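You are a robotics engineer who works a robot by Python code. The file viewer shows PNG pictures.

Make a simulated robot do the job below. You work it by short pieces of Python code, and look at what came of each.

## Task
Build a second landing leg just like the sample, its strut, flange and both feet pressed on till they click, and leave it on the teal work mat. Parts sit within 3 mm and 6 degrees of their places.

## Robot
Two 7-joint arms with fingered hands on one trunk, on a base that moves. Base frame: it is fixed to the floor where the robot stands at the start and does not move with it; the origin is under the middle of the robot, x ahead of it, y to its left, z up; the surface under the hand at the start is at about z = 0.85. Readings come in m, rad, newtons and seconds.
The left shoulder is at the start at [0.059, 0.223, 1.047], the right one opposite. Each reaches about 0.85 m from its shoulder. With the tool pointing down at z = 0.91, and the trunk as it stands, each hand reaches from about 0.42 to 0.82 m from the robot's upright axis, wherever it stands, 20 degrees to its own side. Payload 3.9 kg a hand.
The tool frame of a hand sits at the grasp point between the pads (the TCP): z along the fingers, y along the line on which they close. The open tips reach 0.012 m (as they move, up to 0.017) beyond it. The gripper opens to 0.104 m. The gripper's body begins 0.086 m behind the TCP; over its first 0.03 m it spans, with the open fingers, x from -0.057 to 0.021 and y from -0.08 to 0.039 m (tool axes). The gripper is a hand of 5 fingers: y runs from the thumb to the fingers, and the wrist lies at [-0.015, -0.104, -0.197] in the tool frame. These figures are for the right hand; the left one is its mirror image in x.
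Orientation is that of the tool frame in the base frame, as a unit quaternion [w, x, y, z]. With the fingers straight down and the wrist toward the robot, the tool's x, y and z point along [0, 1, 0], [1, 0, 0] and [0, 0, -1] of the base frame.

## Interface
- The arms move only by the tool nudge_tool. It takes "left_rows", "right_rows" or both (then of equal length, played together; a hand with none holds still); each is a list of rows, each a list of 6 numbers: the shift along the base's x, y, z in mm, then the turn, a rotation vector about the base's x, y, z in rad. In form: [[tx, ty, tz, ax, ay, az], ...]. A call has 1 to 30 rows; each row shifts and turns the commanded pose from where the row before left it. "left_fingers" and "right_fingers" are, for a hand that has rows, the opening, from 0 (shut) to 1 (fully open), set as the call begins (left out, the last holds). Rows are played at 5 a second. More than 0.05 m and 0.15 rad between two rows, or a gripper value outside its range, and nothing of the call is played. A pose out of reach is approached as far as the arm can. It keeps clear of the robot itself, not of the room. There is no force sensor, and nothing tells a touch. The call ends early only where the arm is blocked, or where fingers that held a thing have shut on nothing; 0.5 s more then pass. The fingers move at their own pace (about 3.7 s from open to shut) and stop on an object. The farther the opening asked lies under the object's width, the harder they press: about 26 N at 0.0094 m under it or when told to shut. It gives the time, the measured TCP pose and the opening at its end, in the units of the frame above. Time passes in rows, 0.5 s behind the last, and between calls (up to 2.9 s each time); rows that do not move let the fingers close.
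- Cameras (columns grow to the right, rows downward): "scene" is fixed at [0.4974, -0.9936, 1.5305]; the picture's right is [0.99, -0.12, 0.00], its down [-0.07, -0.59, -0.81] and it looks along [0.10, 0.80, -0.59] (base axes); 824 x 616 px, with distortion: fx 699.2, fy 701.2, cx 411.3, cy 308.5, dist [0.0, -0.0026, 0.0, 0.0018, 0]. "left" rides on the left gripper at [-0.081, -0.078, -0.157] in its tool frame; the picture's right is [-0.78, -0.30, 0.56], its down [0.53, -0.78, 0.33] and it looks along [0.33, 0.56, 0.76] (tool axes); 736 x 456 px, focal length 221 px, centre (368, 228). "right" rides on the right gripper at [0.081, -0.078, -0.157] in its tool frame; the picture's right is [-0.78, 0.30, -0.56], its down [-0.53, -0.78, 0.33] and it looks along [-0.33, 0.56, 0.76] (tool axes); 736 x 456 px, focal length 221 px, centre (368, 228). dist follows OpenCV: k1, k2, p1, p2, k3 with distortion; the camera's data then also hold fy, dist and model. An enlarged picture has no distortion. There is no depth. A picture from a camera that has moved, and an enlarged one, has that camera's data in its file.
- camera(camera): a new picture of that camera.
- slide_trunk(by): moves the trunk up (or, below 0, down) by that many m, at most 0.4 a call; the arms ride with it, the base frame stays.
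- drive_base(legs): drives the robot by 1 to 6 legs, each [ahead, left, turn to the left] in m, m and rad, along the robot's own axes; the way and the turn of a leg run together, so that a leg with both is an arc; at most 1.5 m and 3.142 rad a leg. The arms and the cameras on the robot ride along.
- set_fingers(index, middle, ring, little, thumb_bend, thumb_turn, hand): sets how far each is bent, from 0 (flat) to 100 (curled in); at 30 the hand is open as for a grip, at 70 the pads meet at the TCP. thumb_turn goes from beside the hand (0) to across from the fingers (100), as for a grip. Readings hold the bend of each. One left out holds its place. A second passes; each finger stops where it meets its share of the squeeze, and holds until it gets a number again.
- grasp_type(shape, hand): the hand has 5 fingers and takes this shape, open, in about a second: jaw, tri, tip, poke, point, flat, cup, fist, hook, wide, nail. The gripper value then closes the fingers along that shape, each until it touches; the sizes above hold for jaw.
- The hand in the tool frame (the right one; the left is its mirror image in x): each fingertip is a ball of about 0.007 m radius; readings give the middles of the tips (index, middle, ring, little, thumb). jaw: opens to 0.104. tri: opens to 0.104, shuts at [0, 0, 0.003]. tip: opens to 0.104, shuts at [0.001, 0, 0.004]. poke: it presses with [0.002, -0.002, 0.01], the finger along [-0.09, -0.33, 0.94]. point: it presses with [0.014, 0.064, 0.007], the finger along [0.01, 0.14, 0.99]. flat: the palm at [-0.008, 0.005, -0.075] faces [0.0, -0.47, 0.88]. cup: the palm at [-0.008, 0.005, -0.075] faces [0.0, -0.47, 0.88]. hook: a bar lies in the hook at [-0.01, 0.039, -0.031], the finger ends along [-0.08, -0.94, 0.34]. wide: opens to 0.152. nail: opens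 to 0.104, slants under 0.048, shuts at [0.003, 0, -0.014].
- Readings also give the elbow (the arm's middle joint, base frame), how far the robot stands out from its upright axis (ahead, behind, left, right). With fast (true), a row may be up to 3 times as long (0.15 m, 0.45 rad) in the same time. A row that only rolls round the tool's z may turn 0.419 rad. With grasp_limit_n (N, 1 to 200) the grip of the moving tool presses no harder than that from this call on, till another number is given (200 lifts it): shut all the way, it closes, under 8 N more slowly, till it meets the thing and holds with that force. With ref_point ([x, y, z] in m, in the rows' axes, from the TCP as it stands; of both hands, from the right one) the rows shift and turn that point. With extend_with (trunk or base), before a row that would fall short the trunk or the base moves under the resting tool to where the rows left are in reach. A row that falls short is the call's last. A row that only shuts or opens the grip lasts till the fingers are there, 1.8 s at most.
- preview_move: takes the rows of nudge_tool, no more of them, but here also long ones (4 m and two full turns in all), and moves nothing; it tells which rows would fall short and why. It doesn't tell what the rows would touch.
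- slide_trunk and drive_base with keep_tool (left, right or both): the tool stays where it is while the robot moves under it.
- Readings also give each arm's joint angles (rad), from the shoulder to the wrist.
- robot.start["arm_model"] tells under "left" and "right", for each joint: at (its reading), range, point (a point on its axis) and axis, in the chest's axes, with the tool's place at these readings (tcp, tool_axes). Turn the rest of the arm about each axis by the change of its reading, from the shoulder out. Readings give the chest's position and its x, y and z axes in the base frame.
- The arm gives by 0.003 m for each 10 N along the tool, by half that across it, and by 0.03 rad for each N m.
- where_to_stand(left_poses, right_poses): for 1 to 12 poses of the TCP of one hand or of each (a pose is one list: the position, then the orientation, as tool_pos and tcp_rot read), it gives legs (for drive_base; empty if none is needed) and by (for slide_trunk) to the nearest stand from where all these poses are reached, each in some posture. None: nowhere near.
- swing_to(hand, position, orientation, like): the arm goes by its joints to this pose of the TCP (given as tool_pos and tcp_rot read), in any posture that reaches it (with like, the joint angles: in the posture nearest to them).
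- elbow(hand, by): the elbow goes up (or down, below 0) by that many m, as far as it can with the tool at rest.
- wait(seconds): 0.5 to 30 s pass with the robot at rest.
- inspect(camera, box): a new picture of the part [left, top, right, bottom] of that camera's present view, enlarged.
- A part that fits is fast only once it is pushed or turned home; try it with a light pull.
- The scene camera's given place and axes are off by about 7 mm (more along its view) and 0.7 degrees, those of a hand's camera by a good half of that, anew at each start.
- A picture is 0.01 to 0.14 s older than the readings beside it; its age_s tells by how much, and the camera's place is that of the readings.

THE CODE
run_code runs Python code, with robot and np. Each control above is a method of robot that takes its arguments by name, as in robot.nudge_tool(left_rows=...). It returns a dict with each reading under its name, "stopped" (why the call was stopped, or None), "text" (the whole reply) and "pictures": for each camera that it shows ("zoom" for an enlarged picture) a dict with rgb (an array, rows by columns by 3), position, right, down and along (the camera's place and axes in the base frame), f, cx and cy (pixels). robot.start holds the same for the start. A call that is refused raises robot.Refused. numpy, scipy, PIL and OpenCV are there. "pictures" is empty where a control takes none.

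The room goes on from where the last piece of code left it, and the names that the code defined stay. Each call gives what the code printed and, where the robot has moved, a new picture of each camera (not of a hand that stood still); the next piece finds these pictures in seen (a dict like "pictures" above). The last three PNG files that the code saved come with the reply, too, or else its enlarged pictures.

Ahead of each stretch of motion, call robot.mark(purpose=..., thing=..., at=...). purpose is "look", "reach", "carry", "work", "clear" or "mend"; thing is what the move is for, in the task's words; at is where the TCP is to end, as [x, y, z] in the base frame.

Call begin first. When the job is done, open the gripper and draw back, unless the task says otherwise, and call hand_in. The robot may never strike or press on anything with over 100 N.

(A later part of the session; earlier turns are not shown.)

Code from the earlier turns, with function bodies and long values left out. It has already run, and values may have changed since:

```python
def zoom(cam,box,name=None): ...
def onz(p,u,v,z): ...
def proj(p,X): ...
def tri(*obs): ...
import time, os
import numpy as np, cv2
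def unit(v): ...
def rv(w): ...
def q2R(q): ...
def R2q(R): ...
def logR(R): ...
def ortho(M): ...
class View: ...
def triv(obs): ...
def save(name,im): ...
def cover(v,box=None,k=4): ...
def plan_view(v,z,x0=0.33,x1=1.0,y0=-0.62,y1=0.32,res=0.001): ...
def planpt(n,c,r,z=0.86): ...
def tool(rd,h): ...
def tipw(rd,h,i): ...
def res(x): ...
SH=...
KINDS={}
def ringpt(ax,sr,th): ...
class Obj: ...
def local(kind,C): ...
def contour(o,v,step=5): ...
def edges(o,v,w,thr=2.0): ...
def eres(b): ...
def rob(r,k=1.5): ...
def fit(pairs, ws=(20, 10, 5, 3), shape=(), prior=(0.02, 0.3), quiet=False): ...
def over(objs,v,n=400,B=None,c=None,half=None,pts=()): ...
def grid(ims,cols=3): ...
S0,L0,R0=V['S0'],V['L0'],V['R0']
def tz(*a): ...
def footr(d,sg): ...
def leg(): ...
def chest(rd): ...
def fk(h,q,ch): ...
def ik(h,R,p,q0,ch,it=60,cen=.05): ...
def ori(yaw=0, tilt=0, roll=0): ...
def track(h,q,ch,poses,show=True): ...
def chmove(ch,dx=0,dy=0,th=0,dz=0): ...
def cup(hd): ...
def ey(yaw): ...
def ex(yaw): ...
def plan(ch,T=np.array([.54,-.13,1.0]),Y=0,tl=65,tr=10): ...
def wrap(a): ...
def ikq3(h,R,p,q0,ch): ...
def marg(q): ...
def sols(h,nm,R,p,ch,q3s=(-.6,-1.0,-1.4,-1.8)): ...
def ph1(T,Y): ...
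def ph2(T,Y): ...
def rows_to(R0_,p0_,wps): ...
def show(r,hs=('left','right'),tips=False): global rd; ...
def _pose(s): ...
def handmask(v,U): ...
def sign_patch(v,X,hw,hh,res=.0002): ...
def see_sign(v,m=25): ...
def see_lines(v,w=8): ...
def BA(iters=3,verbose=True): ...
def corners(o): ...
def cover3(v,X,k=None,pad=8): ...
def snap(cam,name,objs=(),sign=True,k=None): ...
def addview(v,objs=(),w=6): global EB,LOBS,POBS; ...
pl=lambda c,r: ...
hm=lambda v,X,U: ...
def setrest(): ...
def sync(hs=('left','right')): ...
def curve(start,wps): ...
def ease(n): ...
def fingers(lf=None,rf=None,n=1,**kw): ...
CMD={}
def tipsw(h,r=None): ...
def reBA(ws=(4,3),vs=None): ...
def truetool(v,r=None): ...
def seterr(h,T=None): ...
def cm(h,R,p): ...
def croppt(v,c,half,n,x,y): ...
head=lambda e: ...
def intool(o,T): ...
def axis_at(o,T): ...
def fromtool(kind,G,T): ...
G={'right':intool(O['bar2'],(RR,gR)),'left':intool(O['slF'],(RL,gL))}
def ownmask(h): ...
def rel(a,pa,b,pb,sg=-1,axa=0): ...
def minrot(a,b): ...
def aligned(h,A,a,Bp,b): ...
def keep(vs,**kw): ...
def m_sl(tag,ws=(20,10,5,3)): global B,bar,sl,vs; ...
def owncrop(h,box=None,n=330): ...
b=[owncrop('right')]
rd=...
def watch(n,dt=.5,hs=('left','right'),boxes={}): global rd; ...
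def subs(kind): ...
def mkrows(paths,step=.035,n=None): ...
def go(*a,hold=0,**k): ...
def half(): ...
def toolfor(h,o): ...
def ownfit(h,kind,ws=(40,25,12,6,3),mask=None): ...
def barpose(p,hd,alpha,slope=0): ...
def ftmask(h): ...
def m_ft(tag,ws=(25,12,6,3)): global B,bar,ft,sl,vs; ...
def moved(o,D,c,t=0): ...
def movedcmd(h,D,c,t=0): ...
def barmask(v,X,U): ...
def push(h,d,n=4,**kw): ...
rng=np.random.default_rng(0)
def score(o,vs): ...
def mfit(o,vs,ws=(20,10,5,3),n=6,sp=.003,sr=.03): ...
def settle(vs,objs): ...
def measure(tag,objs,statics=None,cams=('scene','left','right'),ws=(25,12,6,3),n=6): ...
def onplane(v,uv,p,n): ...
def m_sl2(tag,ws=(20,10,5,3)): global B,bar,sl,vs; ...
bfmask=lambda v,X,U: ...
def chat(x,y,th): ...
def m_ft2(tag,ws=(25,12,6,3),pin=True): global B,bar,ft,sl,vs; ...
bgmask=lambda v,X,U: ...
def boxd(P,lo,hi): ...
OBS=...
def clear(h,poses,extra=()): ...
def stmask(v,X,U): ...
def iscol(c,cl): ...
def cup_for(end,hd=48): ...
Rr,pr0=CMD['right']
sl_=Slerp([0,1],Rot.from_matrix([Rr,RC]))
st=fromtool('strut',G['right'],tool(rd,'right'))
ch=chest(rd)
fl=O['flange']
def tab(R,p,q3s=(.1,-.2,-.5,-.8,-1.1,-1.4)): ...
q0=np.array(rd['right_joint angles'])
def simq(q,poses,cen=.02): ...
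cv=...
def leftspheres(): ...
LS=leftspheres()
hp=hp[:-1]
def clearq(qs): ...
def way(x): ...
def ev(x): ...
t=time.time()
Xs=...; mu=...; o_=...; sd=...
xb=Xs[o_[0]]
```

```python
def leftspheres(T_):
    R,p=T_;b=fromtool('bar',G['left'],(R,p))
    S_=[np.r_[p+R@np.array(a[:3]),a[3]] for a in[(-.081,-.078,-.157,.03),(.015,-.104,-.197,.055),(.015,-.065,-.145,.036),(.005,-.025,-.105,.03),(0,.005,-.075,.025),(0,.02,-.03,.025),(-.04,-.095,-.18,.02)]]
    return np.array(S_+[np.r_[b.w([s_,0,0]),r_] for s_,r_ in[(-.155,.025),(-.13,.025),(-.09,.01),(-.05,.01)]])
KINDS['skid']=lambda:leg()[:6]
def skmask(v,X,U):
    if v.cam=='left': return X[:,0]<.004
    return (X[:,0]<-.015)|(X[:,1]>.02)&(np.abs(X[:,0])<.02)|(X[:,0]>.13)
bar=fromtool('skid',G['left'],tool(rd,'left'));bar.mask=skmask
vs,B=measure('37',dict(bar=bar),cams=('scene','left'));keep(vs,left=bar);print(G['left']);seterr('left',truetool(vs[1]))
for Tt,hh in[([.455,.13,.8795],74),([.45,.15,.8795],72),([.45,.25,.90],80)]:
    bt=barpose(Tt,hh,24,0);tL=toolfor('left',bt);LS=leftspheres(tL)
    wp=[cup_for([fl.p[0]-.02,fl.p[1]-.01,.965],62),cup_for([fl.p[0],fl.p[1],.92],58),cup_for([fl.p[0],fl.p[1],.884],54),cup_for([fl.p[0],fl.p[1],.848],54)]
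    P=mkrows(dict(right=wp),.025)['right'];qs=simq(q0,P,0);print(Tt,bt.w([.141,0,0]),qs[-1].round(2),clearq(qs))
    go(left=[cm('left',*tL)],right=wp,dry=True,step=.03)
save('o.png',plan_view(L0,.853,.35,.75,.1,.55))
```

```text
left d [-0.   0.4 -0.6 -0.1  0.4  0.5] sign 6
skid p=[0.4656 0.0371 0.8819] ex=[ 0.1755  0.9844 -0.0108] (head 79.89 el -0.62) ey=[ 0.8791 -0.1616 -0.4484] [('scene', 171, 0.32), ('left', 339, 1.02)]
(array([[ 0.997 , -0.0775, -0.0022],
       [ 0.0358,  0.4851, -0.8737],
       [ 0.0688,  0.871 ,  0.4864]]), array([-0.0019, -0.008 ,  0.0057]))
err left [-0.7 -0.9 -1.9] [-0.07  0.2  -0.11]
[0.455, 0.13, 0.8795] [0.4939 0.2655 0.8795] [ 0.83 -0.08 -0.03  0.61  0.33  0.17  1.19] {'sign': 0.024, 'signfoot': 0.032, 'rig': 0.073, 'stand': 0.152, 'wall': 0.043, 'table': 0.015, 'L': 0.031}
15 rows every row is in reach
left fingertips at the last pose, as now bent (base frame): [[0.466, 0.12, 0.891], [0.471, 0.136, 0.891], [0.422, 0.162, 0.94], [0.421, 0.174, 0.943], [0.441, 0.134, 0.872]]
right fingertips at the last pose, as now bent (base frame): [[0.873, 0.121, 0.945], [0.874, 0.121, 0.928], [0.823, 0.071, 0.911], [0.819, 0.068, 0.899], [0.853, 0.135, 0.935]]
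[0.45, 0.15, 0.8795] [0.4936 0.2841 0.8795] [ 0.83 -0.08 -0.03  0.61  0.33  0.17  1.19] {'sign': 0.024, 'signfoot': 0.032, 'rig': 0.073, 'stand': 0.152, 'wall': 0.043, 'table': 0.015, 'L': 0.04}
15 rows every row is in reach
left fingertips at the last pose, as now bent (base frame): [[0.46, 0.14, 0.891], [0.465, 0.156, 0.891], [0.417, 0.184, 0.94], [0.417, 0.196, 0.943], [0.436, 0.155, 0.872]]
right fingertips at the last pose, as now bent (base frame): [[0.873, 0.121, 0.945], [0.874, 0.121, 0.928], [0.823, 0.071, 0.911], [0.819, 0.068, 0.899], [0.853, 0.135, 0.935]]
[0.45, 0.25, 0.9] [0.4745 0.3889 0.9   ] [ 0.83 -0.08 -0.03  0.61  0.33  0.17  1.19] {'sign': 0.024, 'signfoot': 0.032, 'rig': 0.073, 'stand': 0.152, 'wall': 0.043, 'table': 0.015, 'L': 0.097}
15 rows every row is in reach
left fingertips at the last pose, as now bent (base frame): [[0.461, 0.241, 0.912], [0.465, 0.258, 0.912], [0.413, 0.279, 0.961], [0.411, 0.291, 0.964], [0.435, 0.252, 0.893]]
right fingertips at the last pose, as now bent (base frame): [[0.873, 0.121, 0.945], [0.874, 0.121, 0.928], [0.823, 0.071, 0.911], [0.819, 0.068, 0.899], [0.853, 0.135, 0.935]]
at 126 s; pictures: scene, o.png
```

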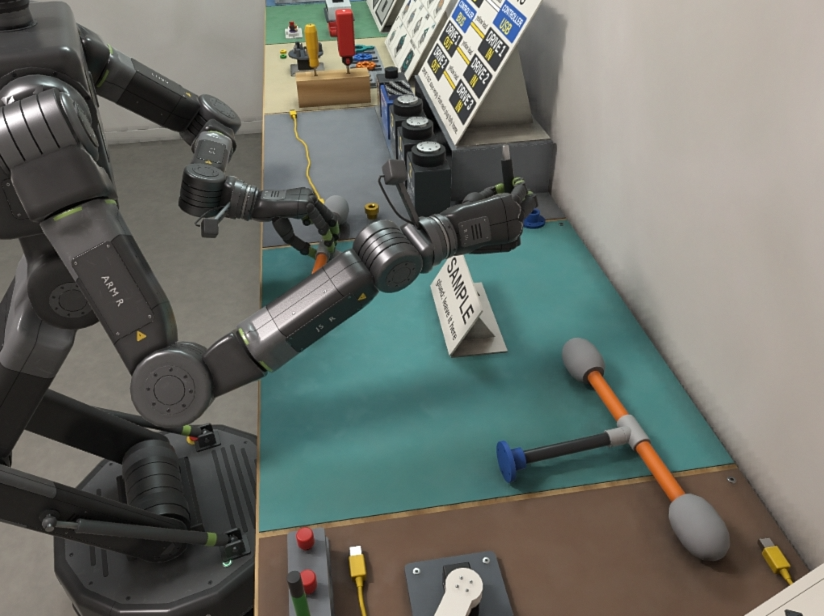

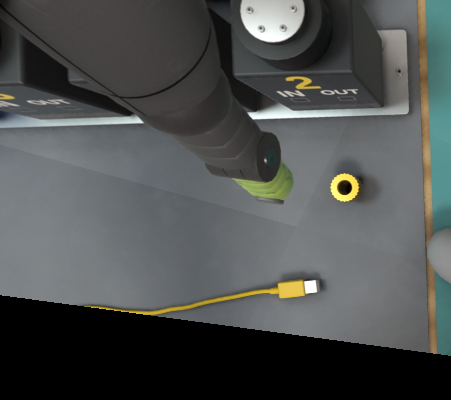

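```python
bt=barpose([.458,.15,.882],75,25,0);tL=cm('left',*toolfor('left',bt))
wp=[cup_for([fl.p[0]-.02,fl.p[1]-.01,.965],62),cup_for([fl.p[0],fl.p[1],.92],58),cup_for([fl.p[0],fl.p[1],.886],54)]
robot.mark(purpose='carry',thing='strut to the flange (the left hand makes room)',at=wp[-1][1].tolist())
r=go(left=[tL],right=wp,step=.03,tips=True)
def m_fl(tag,ws=(25,12,6,3),lo=-1):
    global st,fl,vs,B
    st=fromtool('strut',G['right'],tool(rd,'right'));st.mask=lambda v,X,U:(X[:,0]>lo)&(stmask(v,X,U) if v.cam=='right' else (X[:,0]>-.02)|(X[:,0]<-.115) if v.cam=='scene' else stmask(v,X,U))
    fl=Obj('flange',fl.p,fl.R[:,0],fl.R[:,1])
    vs,B=measure(tag,dict(st=st,fl=fl),ws=ws)
    rel(fl,[SH['Hh'],0,0],st,[-SH['Lst'],0,0],1);print('world',((st.w([-.13,0,0])-fl.w([SH['Hh'],0,0]))*1000).round(1),axis_at(st,truetool(vs[2])));keep(vs,right=st)
    save('o.png',grid([over([st,fl],v,450) for v in vs]))
m_fl('38')
```

```text
t 130.4 stopped None base [0.0785, 0.0373, 0.278] chest [0.057, 0.0325, 1.1964]
left [0.4626, 0.1505, 0.8926] [0.228, 0.736, 0.602, 0.209] w 0.0128 tri [69.0, 68.0, 100.0, 100.0, 55.0, 100.0] q [0.965, 0.637, -1.726, 2.222, -0.443, -1.196, 1.513] elbow [0.1982, 0.4918, 1.0316]
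   tips [[-0.0092, 0.0069, 0.0041], [0.0076, 0.0081, 0.005], [0.0252, -0.0042, -0.0664], [0.0363, -0.0048, -0.0707], [-0.001, -0.0262, 0.003]]
right [0.8633, 0.1222, 0.9741] [-0.313, 0.629, 0.33, 0.63] w 0.0034 tri [68.0, 69.0, 100.0, 100.0, 69.0, 100.0] q [0.782, -0.124, 0.089, 0.836, 0.23, -0.01, 1.166] elbow [0.3732, -0.0663, 0.9784]
   tips [[0.0093, 0.009, 0.0042], [-0.0082, 0.0084, 0.0058], [-0.0251, -0.0035, -0.0646], [-0.0373, -0.006, -0.0699], [0.0012, -0.0169, 0.0037]]
left joints allow a turn about the tool's z of : [3.316, -1.745]
right joints allow a turn about the tool's z of : [1.92, -0.524]
    left meas-cmd mm [ 0.6 -1.3 -0.7] deg [-0.17  0.19  0.08]
    right meas-cmd mm [-1.  -1.1 -0.3] deg [-0.02  0.03  0.11]
left d [ 0.1  1.   0.1 -2.5 -0.2  0.3] sign 1
right d [ 0.1 -0.4 -0.3  0.3  0.3 -0.1] sign 0
strut p=[0.8636 0.1295 1.0162] ex=[ 0.0122 -0.0109  0.9999] (head -41.71 el 89.06) ey=[-0.7424  0.6698  0.0163] [('scene', 65, 0.75), ('left', 134, 0.71), ('right', 141, 0.38)]
flange p=[0.8633 0.1319 0.8493] ex=[0.0094 0.0019 1.    ] (head 11.71 el 89.45) ey=[ 0.9962 -0.0869 -0.0092] [('scene', 73, 0.18), ('left', 67, 0.33), ('right', 104, 0.48)]
offset in first frame mm [12.81 -1.46 -1.2 ] axis [ 0.9999  0.0039 -0.0125] angle 0.75
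world [-1.4 -1.  12.8] ('axis crosses x=0 at', array([ 0. , -5. ,  6.7]), 's', np.float64(-42.1), 'dir', array([ 0.9992,  0.0385, -0.0115]))
at 130 s; pictures: scene, right, left, o.png
```

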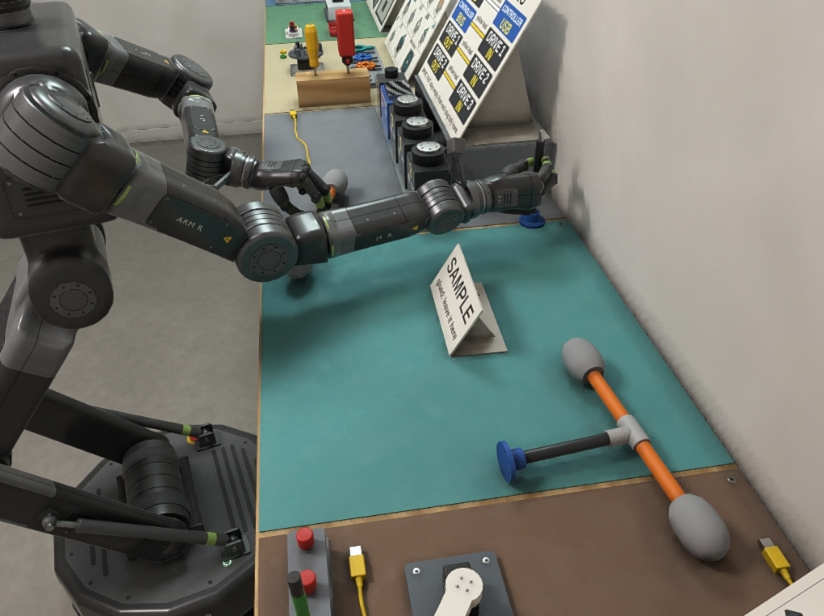

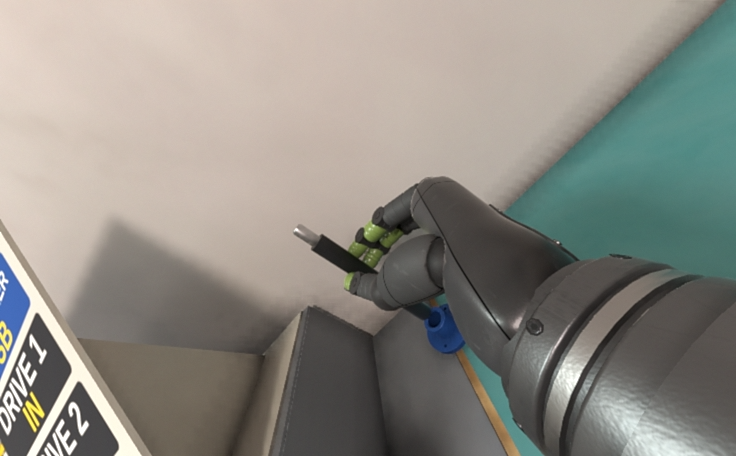

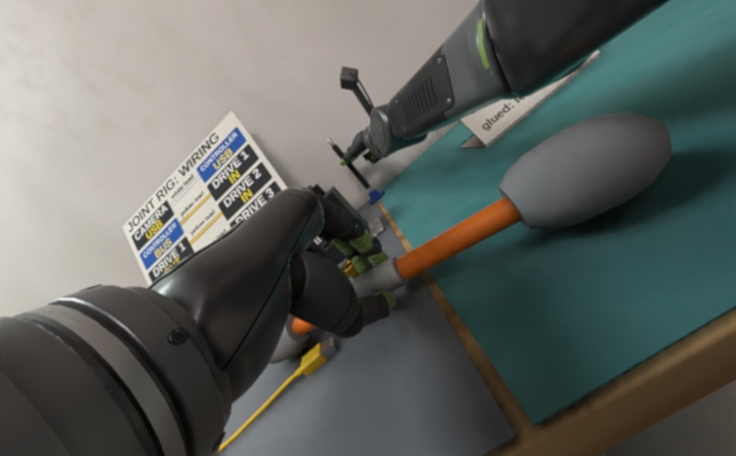

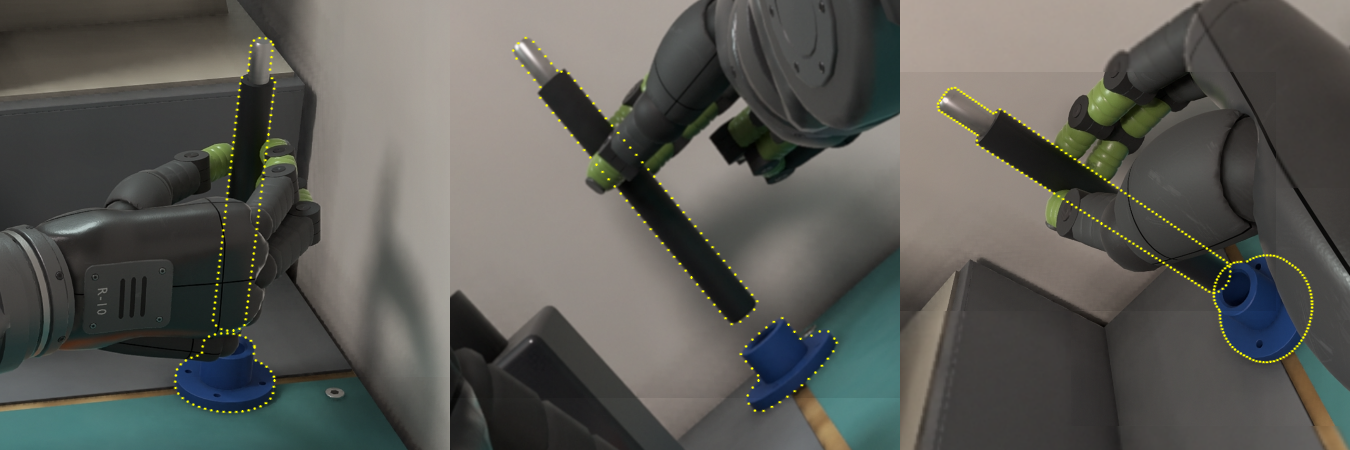

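```python
up=np.array([0,0,1.])
w1=aligned('right',st.w([-.13,0,0]),st.R[:,0],fl.w([SH['Hh'],0,0])+up*.0008,unit(up+.3*st.R[:,0]))
robot.mark(purpose='work',thing='press the strut into the flange',at=(w1[1]-up*.018).tolist())
r=go(right=[w1],n=3,tips=True)
m_fl('39',ws=(15,8,3))
```

```text
t 131.4 stopped None base [0.0785, 0.0373, 0.278] chest [0.057, 0.0326, 1.1964]
right [0.865, 0.1234, 0.9632] [-0.308, 0.628, 0.335, 0.632] w 0.0034 tri [68.0, 69.0, 100.0, 100.0, 69.0, 100.0] q [0.792, -0.108, 0.058, 0.777, 0.243, 0.042, 1.176] elbow [0.3762, -0.0725, 0.9757]
   tips [[0.0093, 0.009, 0.0042], [-0.0082, 0.0084, 0.0058], [-0.0251, -0.0035, -0.0646], [-0.0373, -0.006, -0.0699], [0.0012, -0.0169, 0.0037]]
right joints allow a turn about the tool's z of : [0.349, -0.349]
    right meas-cmd mm [ 0.1 -1.7  0.7] deg [-0.15 -0.01  0.07]
left d [ 0.1  0.8  0.2 -1.8 -0.1  0.9] sign 1
right d [ 0.  -0.4  0.3  0.7 -0.  -0.3] sign 0
strut p=[0.8644 0.13   1.0041] ex=[0.0165 0.0023 0.9999] (head 7.90 el 89.05) ey=[-0.9728  0.231   0.0155] [('scene', 61, 1.11), ('left', 132, 0.76), ('right', 52, 0.75)]
flange p=[0.8629 0.1318 0.8496] ex=[ 0.0106 -0.003   0.9999] (head -15.88 el 89.37) ey=[ 0.9999 -0.0085 -0.0106] [('scene', 59, 0.22), ('left', 64, 0.46), ('right', 114, 0.42)]
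offset in first frame mm [ 0.48 -0.83 -2.03] axis [1.     0.0058 0.0054] angle 0.45
world [-0.8 -2.   0.5] ('axis crosses x=0 at', array([ 0. , -5.5,  4.5]), 's', np.float64(-41.0), 'dir', array([ 0.9988,  0.0492, -0.0007]))
at 131 s; pictures: scene, right, o.png
```

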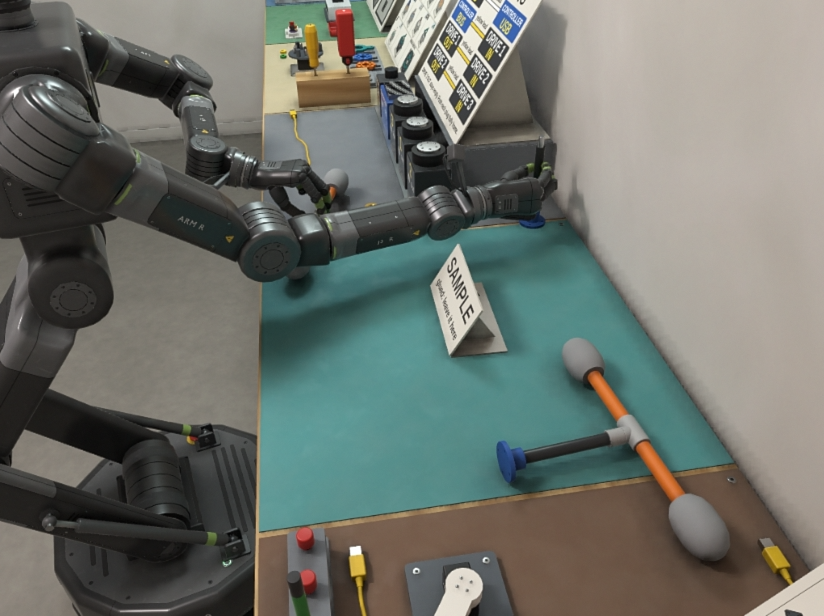

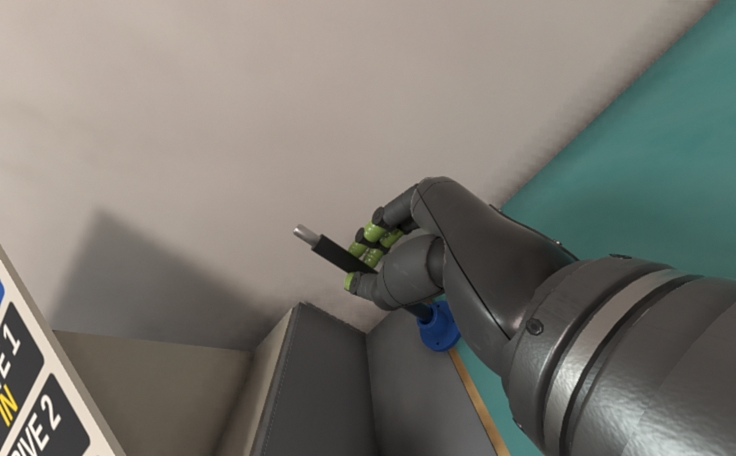

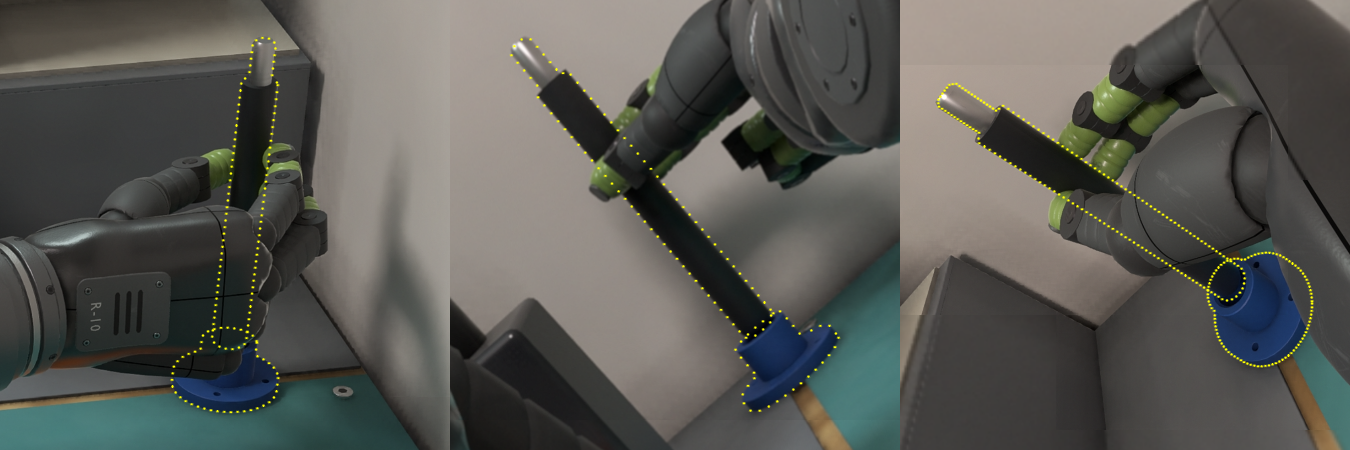

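```python
def refit(o,objs,n=14,sp=.0015,sr=.015):
    global B
    mfit(o,vs,(10,5,3),n,sp,sr);B=settle(vs,objs)
refit(st,[st,fl])
print('world',((st.w([-.13,0,0])-fl.w([SH['Hh'],0,0]))*1000).round(1),axis_at(st,truetool(vs[2])));keep(vs,right=st)
save('o.png',grid([over(o,v,400,c=fl.w([.024,0,0]),half=.025) for v in vs[1:] for o in([],[st,fl])],4))
```

```text
left d [ 0.1  0.9  0.1 -2.  -0.1  0.5] sign 1
right d [ 0.1 -0.6  0.2  0.8  0.  -0. ] sign 0
strut p=[0.8646 0.1304 1.0044] ex=[0.007 0.001 1.   ] (head 8.34 el 89.60) ey=[-0.9394  0.3427  0.0062] [('scene', 63, 0.72), ('left', 130, 0.69), ('right', 143, 0.3)]
flange p=[0.863  0.1318 0.8495] ex=[0.008  0.0006 1.    ] (head 4.49 el 89.54) ey=[ 0.9999 -0.0143 -0.008 ] [('scene', 59, 0.14), ('left', 64, 0.32), ('right', 115, 0.31)]
world [ 0.5 -1.6  0.8] ('axis crosses x=0 at', array([ 0. , -5.4,  5.3]), 's', np.float64(-41.2), 'dir', array([ 0.9991,  0.042 , -0.0072]))
at 131 s; pictures: o.png
```

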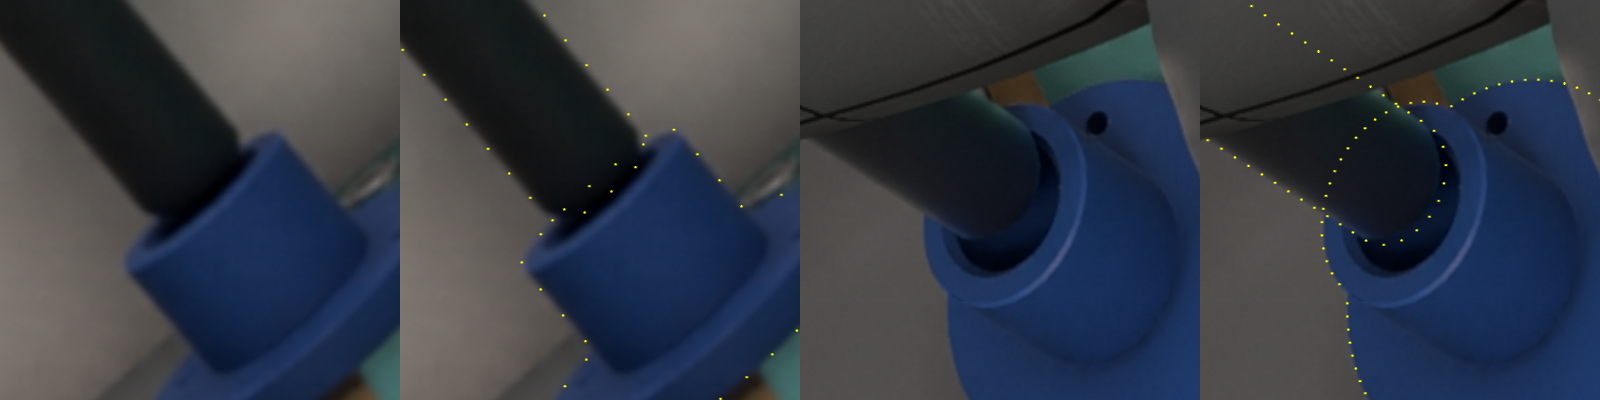

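```python
R_,p_=CMD['right'];a=p_+np.array([-.0005,.0017,-.0005])
r=go(right=[(R_,a),(R_,a-up*.012)],n=5,tips=True)
m_fl('40',ws=(15,8,3),lo=-.112)
```

```text
t 132.8 stopped None base [0.0785, 0.0373, 0.278] chest [0.057, 0.0325, 1.1968]
right [0.8644, 0.1243, 0.9496] [-0.309, 0.628, 0.335, 0.631] w 0.0034 tri [68.0, 69.0, 100.0, 100.0, 69.0, 100.0] q [0.803, -0.079, -0.021, 0.714, 0.483, 0.103, 1.012] elbow [0.3814, -0.0795, 0.9768]
   tips [[0.0093, 0.009, 0.0042], [-0.0082, 0.0084, 0.0058], [-0.0251, -0.0035, -0.0646], [-0.0373, -0.006, -0.0699], [0.0012, -0.0169, 0.0037]]
right joints allow a turn about the tool's z of : [0.349, -0.349]
    right meas-cmd mm [-0.  -2.5 -0.4] deg [-0.11  0.1   0.18]
left d [-0.1  0.5 -0.  -1.4 -0.2 -0.3] sign 0
right d [ 0.  -0.7  0.1  0.7 -0.  -0. ] sign 0
strut p=[0.8648 0.1323 0.9915] ex=[0.0124 0.0028 0.9999] (head 12.80 el 89.27) ey=[-0.8171  0.5764  0.0085] [('scene', 57, 0.74), ('left', 85, 0.64), ('right', 116, 0.43)]
flange p=[0.8636 0.1325 0.8499] ex=[ 0.0273 -0.0238  0.9993] (head -41.05 el 87.93) ey=[ 0.9976 -0.0627 -0.0287] [('scene', 39, 0.39), ('left', 54, 0.45), ('right', 30, 1.5)]
offset in first frame mm [-12.52  -0.7   -0.3 ] axis [ 0.9995 -0.0165  0.0256] angle 1.74
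world [ -1.1   0.  -12.5] ('axis crosses x=0 at', array([ 0. , -5.4,  6.6]), 's', np.float64(-41.8), 'dir', array([ 0.999 ,  0.0435, -0.0031]))
at 133 s; pictures: scene, right, o.png
```

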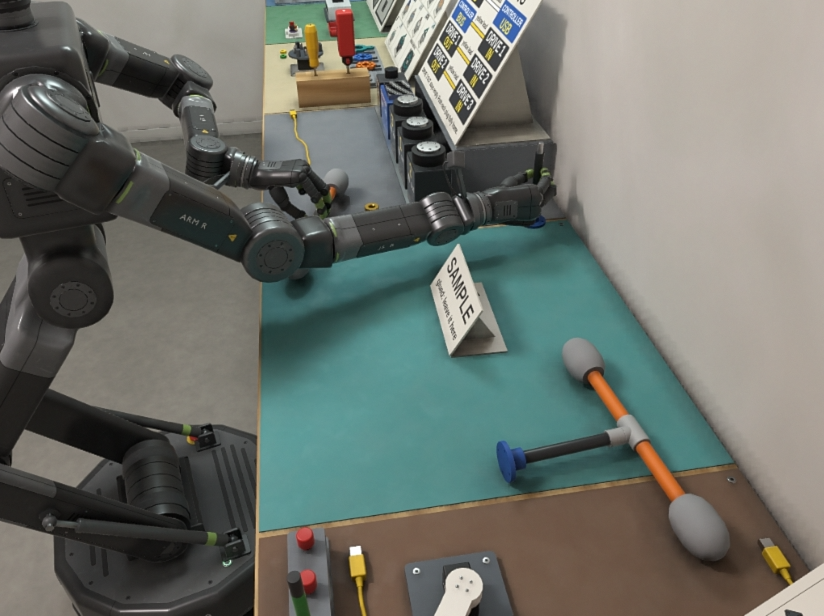

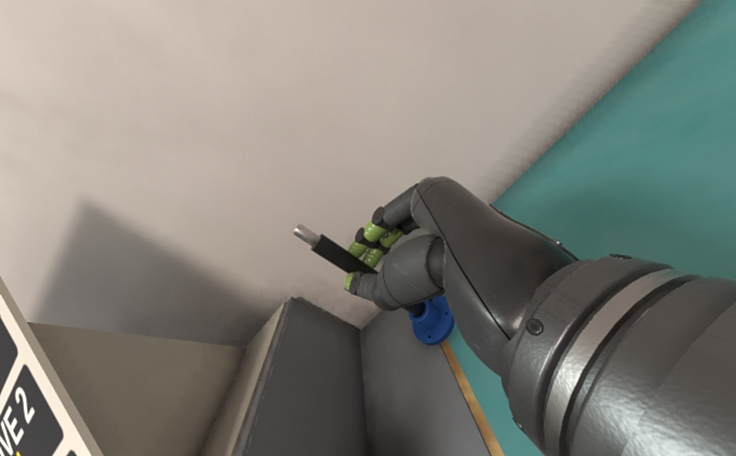

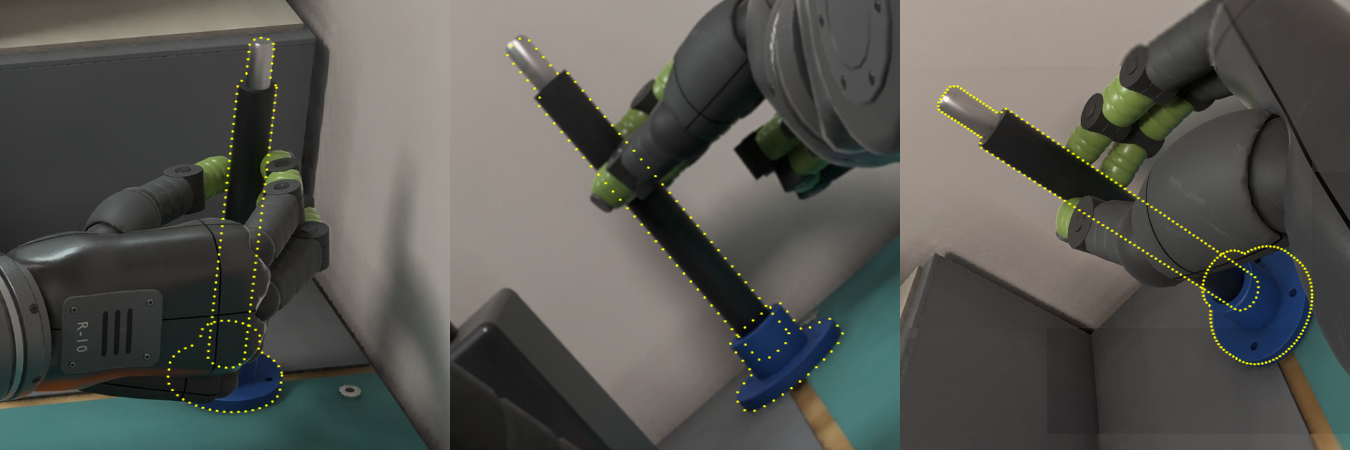

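```python
import inspect as _i
robot.mark(purpose='work',thing='press the strut into the flange',at=[0.8644,0.1243,0.9376])
print(CMD['right'][1])
r=push('right',-up*.012,n=5)
print(rd['right_tool_pos'], rd.get('stopped'))
m_fl('41',ws=(15,8,3),lo=-.112)
print(st.p, fl.p)
```

```text
[0.8644 0.1268 0.95  ]
t 134.2 stopped None base [0.0785, 0.0373, 0.278] chest [0.0562, 0.0345, 1.1977]
right [0.8654, 0.1254, 0.9427] [-0.309, 0.625, 0.335, 0.634] w 0.0034 tri [68.0, 69.0, 100.0, 100.0, 69.0, 100.0] q [0.819, -0.042, -0.133, 0.66, 0.67, 0.166, 0.937] elbow [0.3885, -0.0855, 0.9809]
   tips [[0.0093, 0.009, 0.0042], [-0.0082, 0.0084, 0.0058], [-0.0251, -0.0035, -0.0646], [-0.0373, -0.006, -0.0699], [0.0012, -0.0169, 0.0037]]
right joints allow a turn about the tool's z of : [0.175, -0.349]
    right meas-cmd mm [ 1.  -1.4  4.7] deg [ 0.11 -0.34  0.19]
[0.8654, 0.1254, 0.9427] None
left d [-0.1 -0.3 -0.1  0.8 -0.4  0.2] sign 0
right d [-0.5  0.3 -0.2 -0.3 -0.6 -0.1] sign 0
strut p=[0.8644 0.1325 0.9842] ex=[ 0.0048 -0.0012  1.    ] (head -13.41 el 89.71) ey=[-0.5799  0.8146  0.0037] [('scene', 49, 0.53), ('left', 103, 0.77), ('right', 115, 0.44)]
flange p=[0.864  0.1326 0.849 ] ex=[0.0057 0.0071 1.    ] (head 51.55 el 89.48) ey=[ 0.9998  0.0196 -0.0058] [('scene', 30, 0.55), ('left', 61, 0.22), ('right', 112, 0.29)]
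offset in first frame mm [-18.88  -0.25   0.01] axis [ 1.     -0.001  -0.0083] angle 0.48
world [ -0.4  -0.1 -18.9] ('axis crosses x=0 at', array([ 0. , -4.5,  4.8]), 's', np.float64(-41.4), 'dir', array([ 0.9991,  0.0433, -0.0032]))
[0.8644 0.1325 0.9842] [0.864  0.1326 0.849 ]
at 134 s; pictures: scene, right, o.png
```

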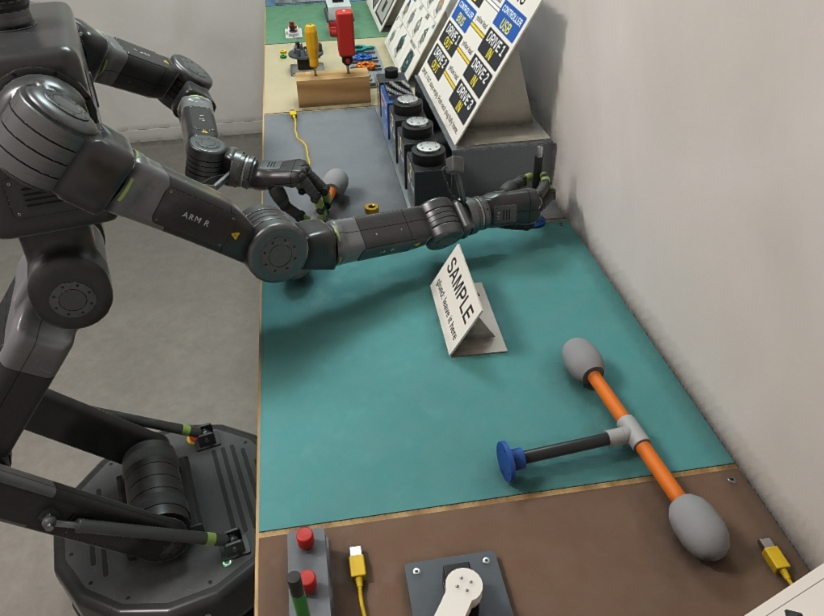

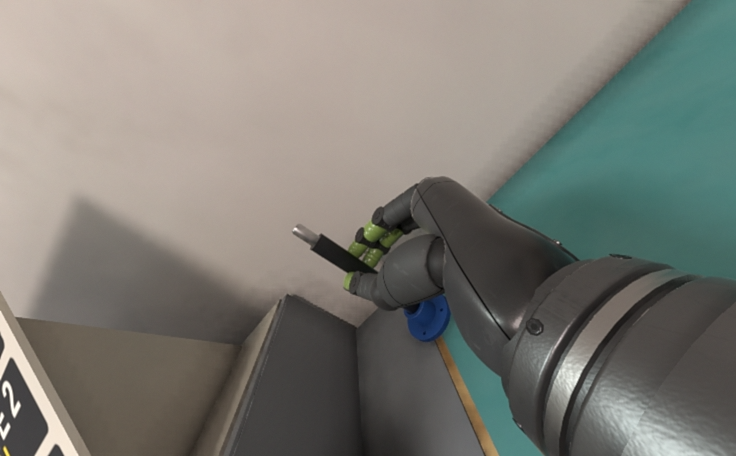

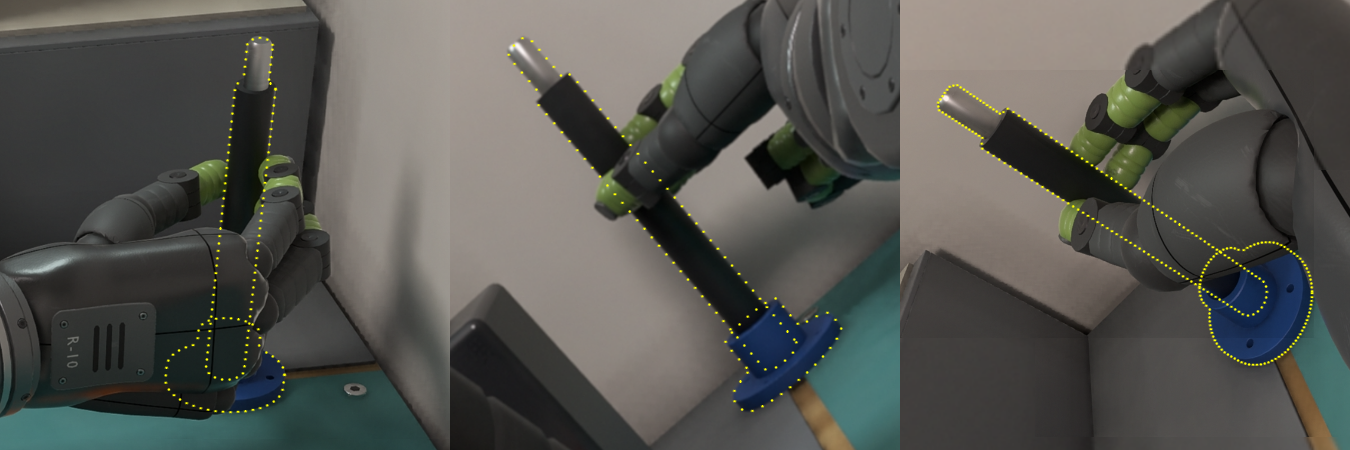

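```python
robot.mark(purpose='carry',thing='strut with flange',at=[0.858,0.12,0.985])
R_,p_=CMD['right']
r=go(right=[(R_,p_+np.array([0,0,.015])),(R_,p_+np.array([-.005,-.005,.047]))],check=True,tips=True,step=.012)
fl=Obj('flange',fl.p+ (np.array(rd['right_tool_pos'])-np.array([0.8654, 0.1254, 0.9427])),fl.R[:,0],fl.R[:,1])
m_fl('42',ws=(20,10,6,3),lo=-.108)
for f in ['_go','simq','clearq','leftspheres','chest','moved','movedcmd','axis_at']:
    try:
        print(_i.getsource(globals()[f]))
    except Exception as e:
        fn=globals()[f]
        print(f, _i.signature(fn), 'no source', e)
```

```text
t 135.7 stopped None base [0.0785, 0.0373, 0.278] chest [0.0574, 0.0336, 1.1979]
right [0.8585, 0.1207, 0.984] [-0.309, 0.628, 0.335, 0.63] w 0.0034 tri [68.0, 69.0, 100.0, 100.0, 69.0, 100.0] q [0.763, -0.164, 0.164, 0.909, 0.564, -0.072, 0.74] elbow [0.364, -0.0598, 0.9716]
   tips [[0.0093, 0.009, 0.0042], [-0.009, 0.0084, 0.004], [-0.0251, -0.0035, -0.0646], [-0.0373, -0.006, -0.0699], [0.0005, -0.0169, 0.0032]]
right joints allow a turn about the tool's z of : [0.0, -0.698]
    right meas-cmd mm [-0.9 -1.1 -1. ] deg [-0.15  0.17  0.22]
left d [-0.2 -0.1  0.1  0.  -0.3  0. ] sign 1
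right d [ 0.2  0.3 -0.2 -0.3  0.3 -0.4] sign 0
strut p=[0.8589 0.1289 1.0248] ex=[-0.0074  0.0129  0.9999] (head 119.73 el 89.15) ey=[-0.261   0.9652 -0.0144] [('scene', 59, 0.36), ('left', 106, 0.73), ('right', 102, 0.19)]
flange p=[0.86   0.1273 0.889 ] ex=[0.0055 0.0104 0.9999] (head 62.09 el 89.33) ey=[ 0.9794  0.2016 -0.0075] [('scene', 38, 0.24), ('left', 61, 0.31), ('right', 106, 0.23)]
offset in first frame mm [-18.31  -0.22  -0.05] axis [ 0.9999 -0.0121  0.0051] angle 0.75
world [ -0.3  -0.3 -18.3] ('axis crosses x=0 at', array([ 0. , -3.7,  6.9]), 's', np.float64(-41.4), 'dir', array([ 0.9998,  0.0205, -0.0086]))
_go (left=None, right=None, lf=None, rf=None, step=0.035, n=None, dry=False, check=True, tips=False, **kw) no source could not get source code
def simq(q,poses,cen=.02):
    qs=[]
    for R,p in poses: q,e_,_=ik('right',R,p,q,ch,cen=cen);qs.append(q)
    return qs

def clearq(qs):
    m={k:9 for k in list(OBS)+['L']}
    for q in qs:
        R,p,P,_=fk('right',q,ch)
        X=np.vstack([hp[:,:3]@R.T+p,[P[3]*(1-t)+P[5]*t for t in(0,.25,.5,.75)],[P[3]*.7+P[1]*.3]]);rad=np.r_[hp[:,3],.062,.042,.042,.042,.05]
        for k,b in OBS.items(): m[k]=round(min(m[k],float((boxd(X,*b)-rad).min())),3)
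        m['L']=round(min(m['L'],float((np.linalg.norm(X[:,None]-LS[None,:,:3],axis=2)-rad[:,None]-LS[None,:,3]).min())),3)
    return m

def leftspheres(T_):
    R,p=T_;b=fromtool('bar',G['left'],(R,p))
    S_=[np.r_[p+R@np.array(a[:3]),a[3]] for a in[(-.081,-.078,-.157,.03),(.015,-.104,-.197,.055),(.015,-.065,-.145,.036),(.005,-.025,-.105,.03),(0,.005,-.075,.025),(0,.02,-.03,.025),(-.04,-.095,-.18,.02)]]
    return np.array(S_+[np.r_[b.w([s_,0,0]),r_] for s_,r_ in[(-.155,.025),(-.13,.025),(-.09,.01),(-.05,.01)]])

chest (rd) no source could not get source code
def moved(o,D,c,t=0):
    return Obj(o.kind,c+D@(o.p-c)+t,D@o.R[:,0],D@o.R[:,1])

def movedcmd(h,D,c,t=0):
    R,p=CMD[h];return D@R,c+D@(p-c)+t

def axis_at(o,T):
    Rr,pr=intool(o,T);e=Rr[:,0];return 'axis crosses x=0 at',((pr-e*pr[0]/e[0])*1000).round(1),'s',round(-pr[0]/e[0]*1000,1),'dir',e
at 136 s; pictures: scene, right, o.png
```

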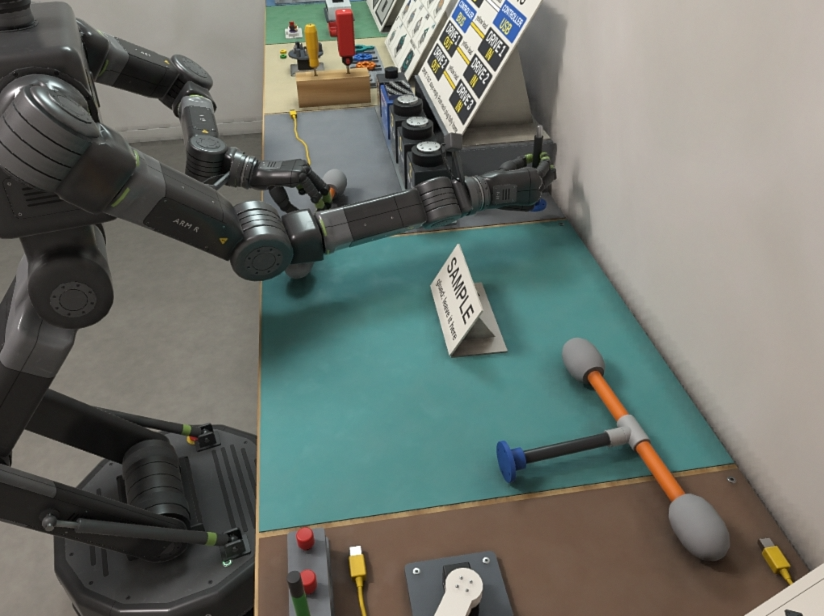

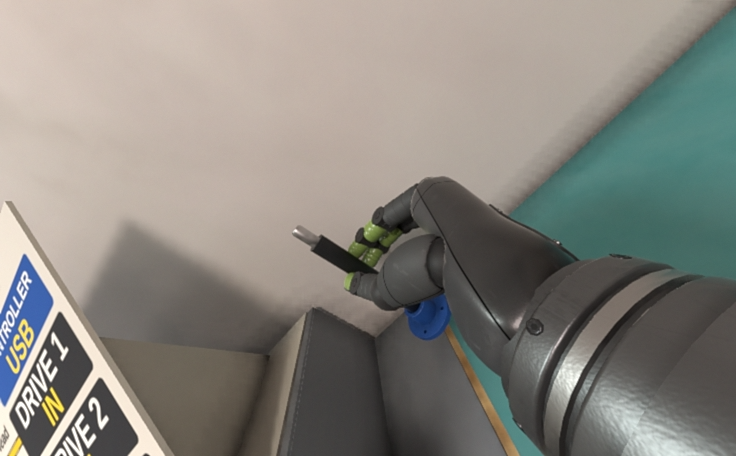

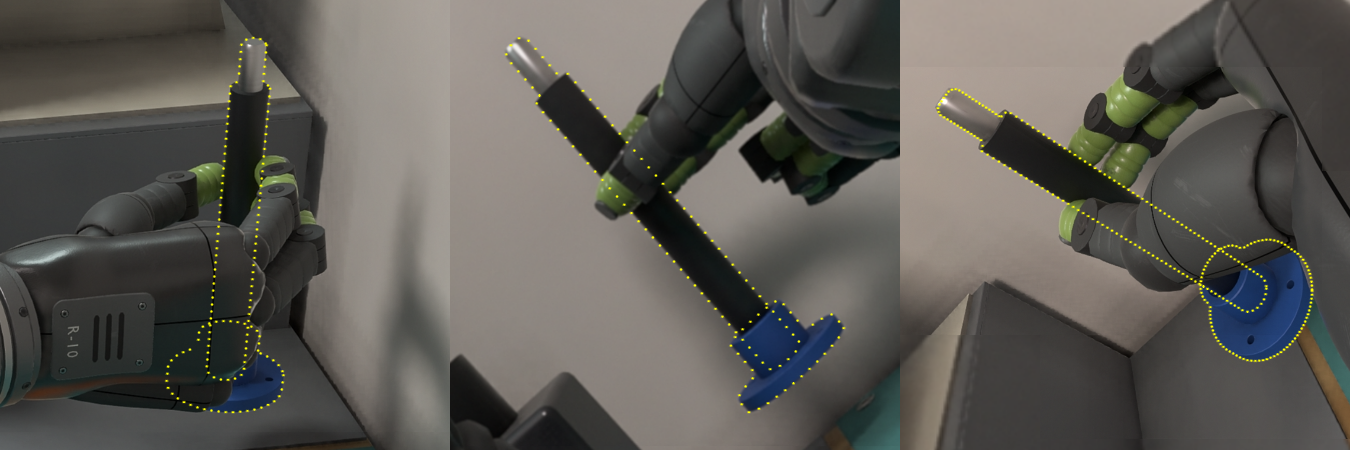

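```python
from scipy.spatial.transform import Rotation as Rot, Slerp
ch=chest(rd)
print(OBS)
am=robot.start['arm_model']
for h in ['left','right']:
    js=am[h]['joints'] if isinstance(am[h],dict) and 'joints' in am[h] else am[h]
    try: print(h,[j['range'] for j in js])
    except Exception as e: print(h,am[h].keys() if isinstance(am[h],dict) else type(am[h]))
print('G left',G['left'][0].round(3),G['left'][1].round(4))
print('G right',G['right'][0].round(3),G['right'][1].round(4))
print(ori(80,8,8).round(3))
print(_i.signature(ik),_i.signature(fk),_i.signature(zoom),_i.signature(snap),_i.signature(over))
print(SH)
save('o.png',grid([over([],vs[2],600,c=fl.w([.005,0,0]),half=.04),over([],vs[1],600,c=fl.w([.005,0,0]),half=.04)]))
```

```text
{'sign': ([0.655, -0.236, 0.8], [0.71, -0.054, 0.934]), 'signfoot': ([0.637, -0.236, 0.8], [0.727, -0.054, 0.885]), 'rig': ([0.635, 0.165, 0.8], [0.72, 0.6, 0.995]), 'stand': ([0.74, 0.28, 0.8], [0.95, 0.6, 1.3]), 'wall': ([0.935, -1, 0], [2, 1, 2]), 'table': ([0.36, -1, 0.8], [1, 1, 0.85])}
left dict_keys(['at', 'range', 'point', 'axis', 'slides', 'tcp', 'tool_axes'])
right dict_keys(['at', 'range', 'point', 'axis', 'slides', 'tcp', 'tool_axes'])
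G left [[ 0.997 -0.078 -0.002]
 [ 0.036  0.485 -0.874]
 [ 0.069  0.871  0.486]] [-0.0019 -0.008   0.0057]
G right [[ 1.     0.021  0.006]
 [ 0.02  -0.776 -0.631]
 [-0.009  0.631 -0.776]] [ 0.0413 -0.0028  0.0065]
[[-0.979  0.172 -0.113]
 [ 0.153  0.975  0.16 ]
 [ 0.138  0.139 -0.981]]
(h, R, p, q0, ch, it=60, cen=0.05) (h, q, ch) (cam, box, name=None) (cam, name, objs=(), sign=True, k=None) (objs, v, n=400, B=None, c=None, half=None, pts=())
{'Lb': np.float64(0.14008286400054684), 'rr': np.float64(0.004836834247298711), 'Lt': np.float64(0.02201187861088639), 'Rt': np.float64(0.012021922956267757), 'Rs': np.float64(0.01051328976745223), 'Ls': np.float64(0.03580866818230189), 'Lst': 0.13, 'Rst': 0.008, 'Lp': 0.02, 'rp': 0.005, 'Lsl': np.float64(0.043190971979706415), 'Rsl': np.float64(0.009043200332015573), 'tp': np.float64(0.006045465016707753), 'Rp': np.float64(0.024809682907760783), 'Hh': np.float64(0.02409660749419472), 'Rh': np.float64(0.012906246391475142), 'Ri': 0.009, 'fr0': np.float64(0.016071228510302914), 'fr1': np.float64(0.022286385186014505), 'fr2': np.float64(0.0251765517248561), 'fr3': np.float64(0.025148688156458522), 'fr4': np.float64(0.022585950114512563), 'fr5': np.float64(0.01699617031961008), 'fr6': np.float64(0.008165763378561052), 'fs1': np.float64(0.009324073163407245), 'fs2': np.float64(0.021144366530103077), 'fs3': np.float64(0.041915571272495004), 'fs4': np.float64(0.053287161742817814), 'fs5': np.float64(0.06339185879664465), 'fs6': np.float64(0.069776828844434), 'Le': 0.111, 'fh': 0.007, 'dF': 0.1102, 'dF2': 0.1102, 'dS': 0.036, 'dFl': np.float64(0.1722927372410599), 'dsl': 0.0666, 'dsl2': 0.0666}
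at 136 s; pictures: o.png
```

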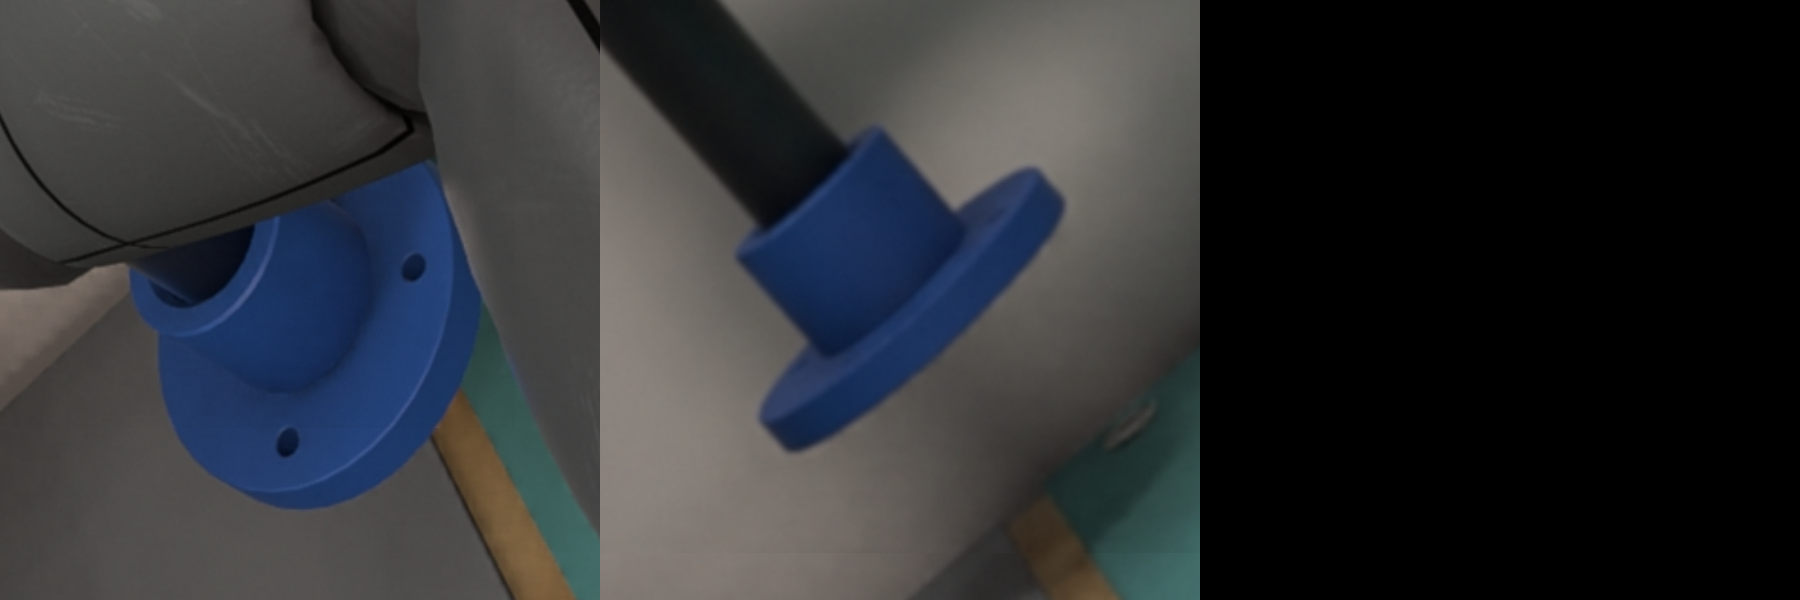

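```python
def holes(v,c,e1,e2,rs=(.0185,.0195,.0205)):
    a=np.arange(0,360,1.);out=[]
    for r_ in rs:
        X=c+r_*(np.cos(np.radians(a))[:,None]*e1+np.sin(np.radians(a))[:,None]*e2)
        out.append(v.sample(v.pr(X)))
    return a,np.mean(out,0)
Rt,pt=truetool(vs[2])
axs=fl.R[:,0];e1=unit(Rt[:,1]-axs*(axs@Rt[:,1]));e2=np.cross(axs,e1)
a,S=holes(vs[2],fl.w([SH['tp'],0,0]),e1,e2)
b=S[:,2]
from scipy.ndimage import median_filter
dv=b-median_filter(b,41,mode='wrap')
print([(int(x),int(y)) for x,y in zip(a,dv) if y<-15])
```

```text
Traceback (most recent call last):
  File "code95", line 9, in <module>
    a,S=holes(vs[2],fl.w([SH['tp'],0,0]),e1,e2)
        ~~~~~^^^^^^^^^^^^^^^^^^^^^^^^^^^^^^^^^^
  File "code95", line 5, in holes
    out.append(v.sample(v.pr(X)))
               ~~~~~~~~^^^^^^^^^
ValueError: shape mismatch: value array of shape (316,1,3) could not be broadcast to indexing result of shape (316,3)
at 136 s; pictures: none, as the robot has not moved
```

```python
def holes(v,c,e1,e2,rs=(.0185,.0195,.0205)):
    a=np.arange(0,360,1.)
    X=np.array([c+r_*(np.cos(np.radians(a))[:,None]*e1+np.sin(np.radians(a))[:,None]*e2) for r_ in rs])
    uv=v.pr(X.reshape(-1,3)).reshape(len(rs),-1,2)
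    return a,v.sample(uv).mean(0)
a,S=holes(vs[2],fl.w([SH['tp'],0,0]),e1,e2)
b=S[:,2]
from scipy.ndimage import median_filter
dv=b-median_filter(b,41,mode='wrap')
print(b.max(),[(int(x),round(float(y),2)) for x,y in zip(a,dv) if y<-.15*b.max()])
```

```text
Traceback (most recent call last):
  File "code96", line 6, in <module>
    a,S=holes(vs[2],fl.w([SH['tp'],0,0]),e1,e2)
        ~~~~~^^^^^^^^^^^^^^^^^^^^^^^^^^^^^^^^^^
  File "code96", line 5, in holes
    return a,v.sample(uv).mean(0)
             ^^^^^^^^^^^^^^^^^
AttributeError: 'tuple' object has no attribute 'mean'
at 136 s; pictures: none, as the robot has not moved
```

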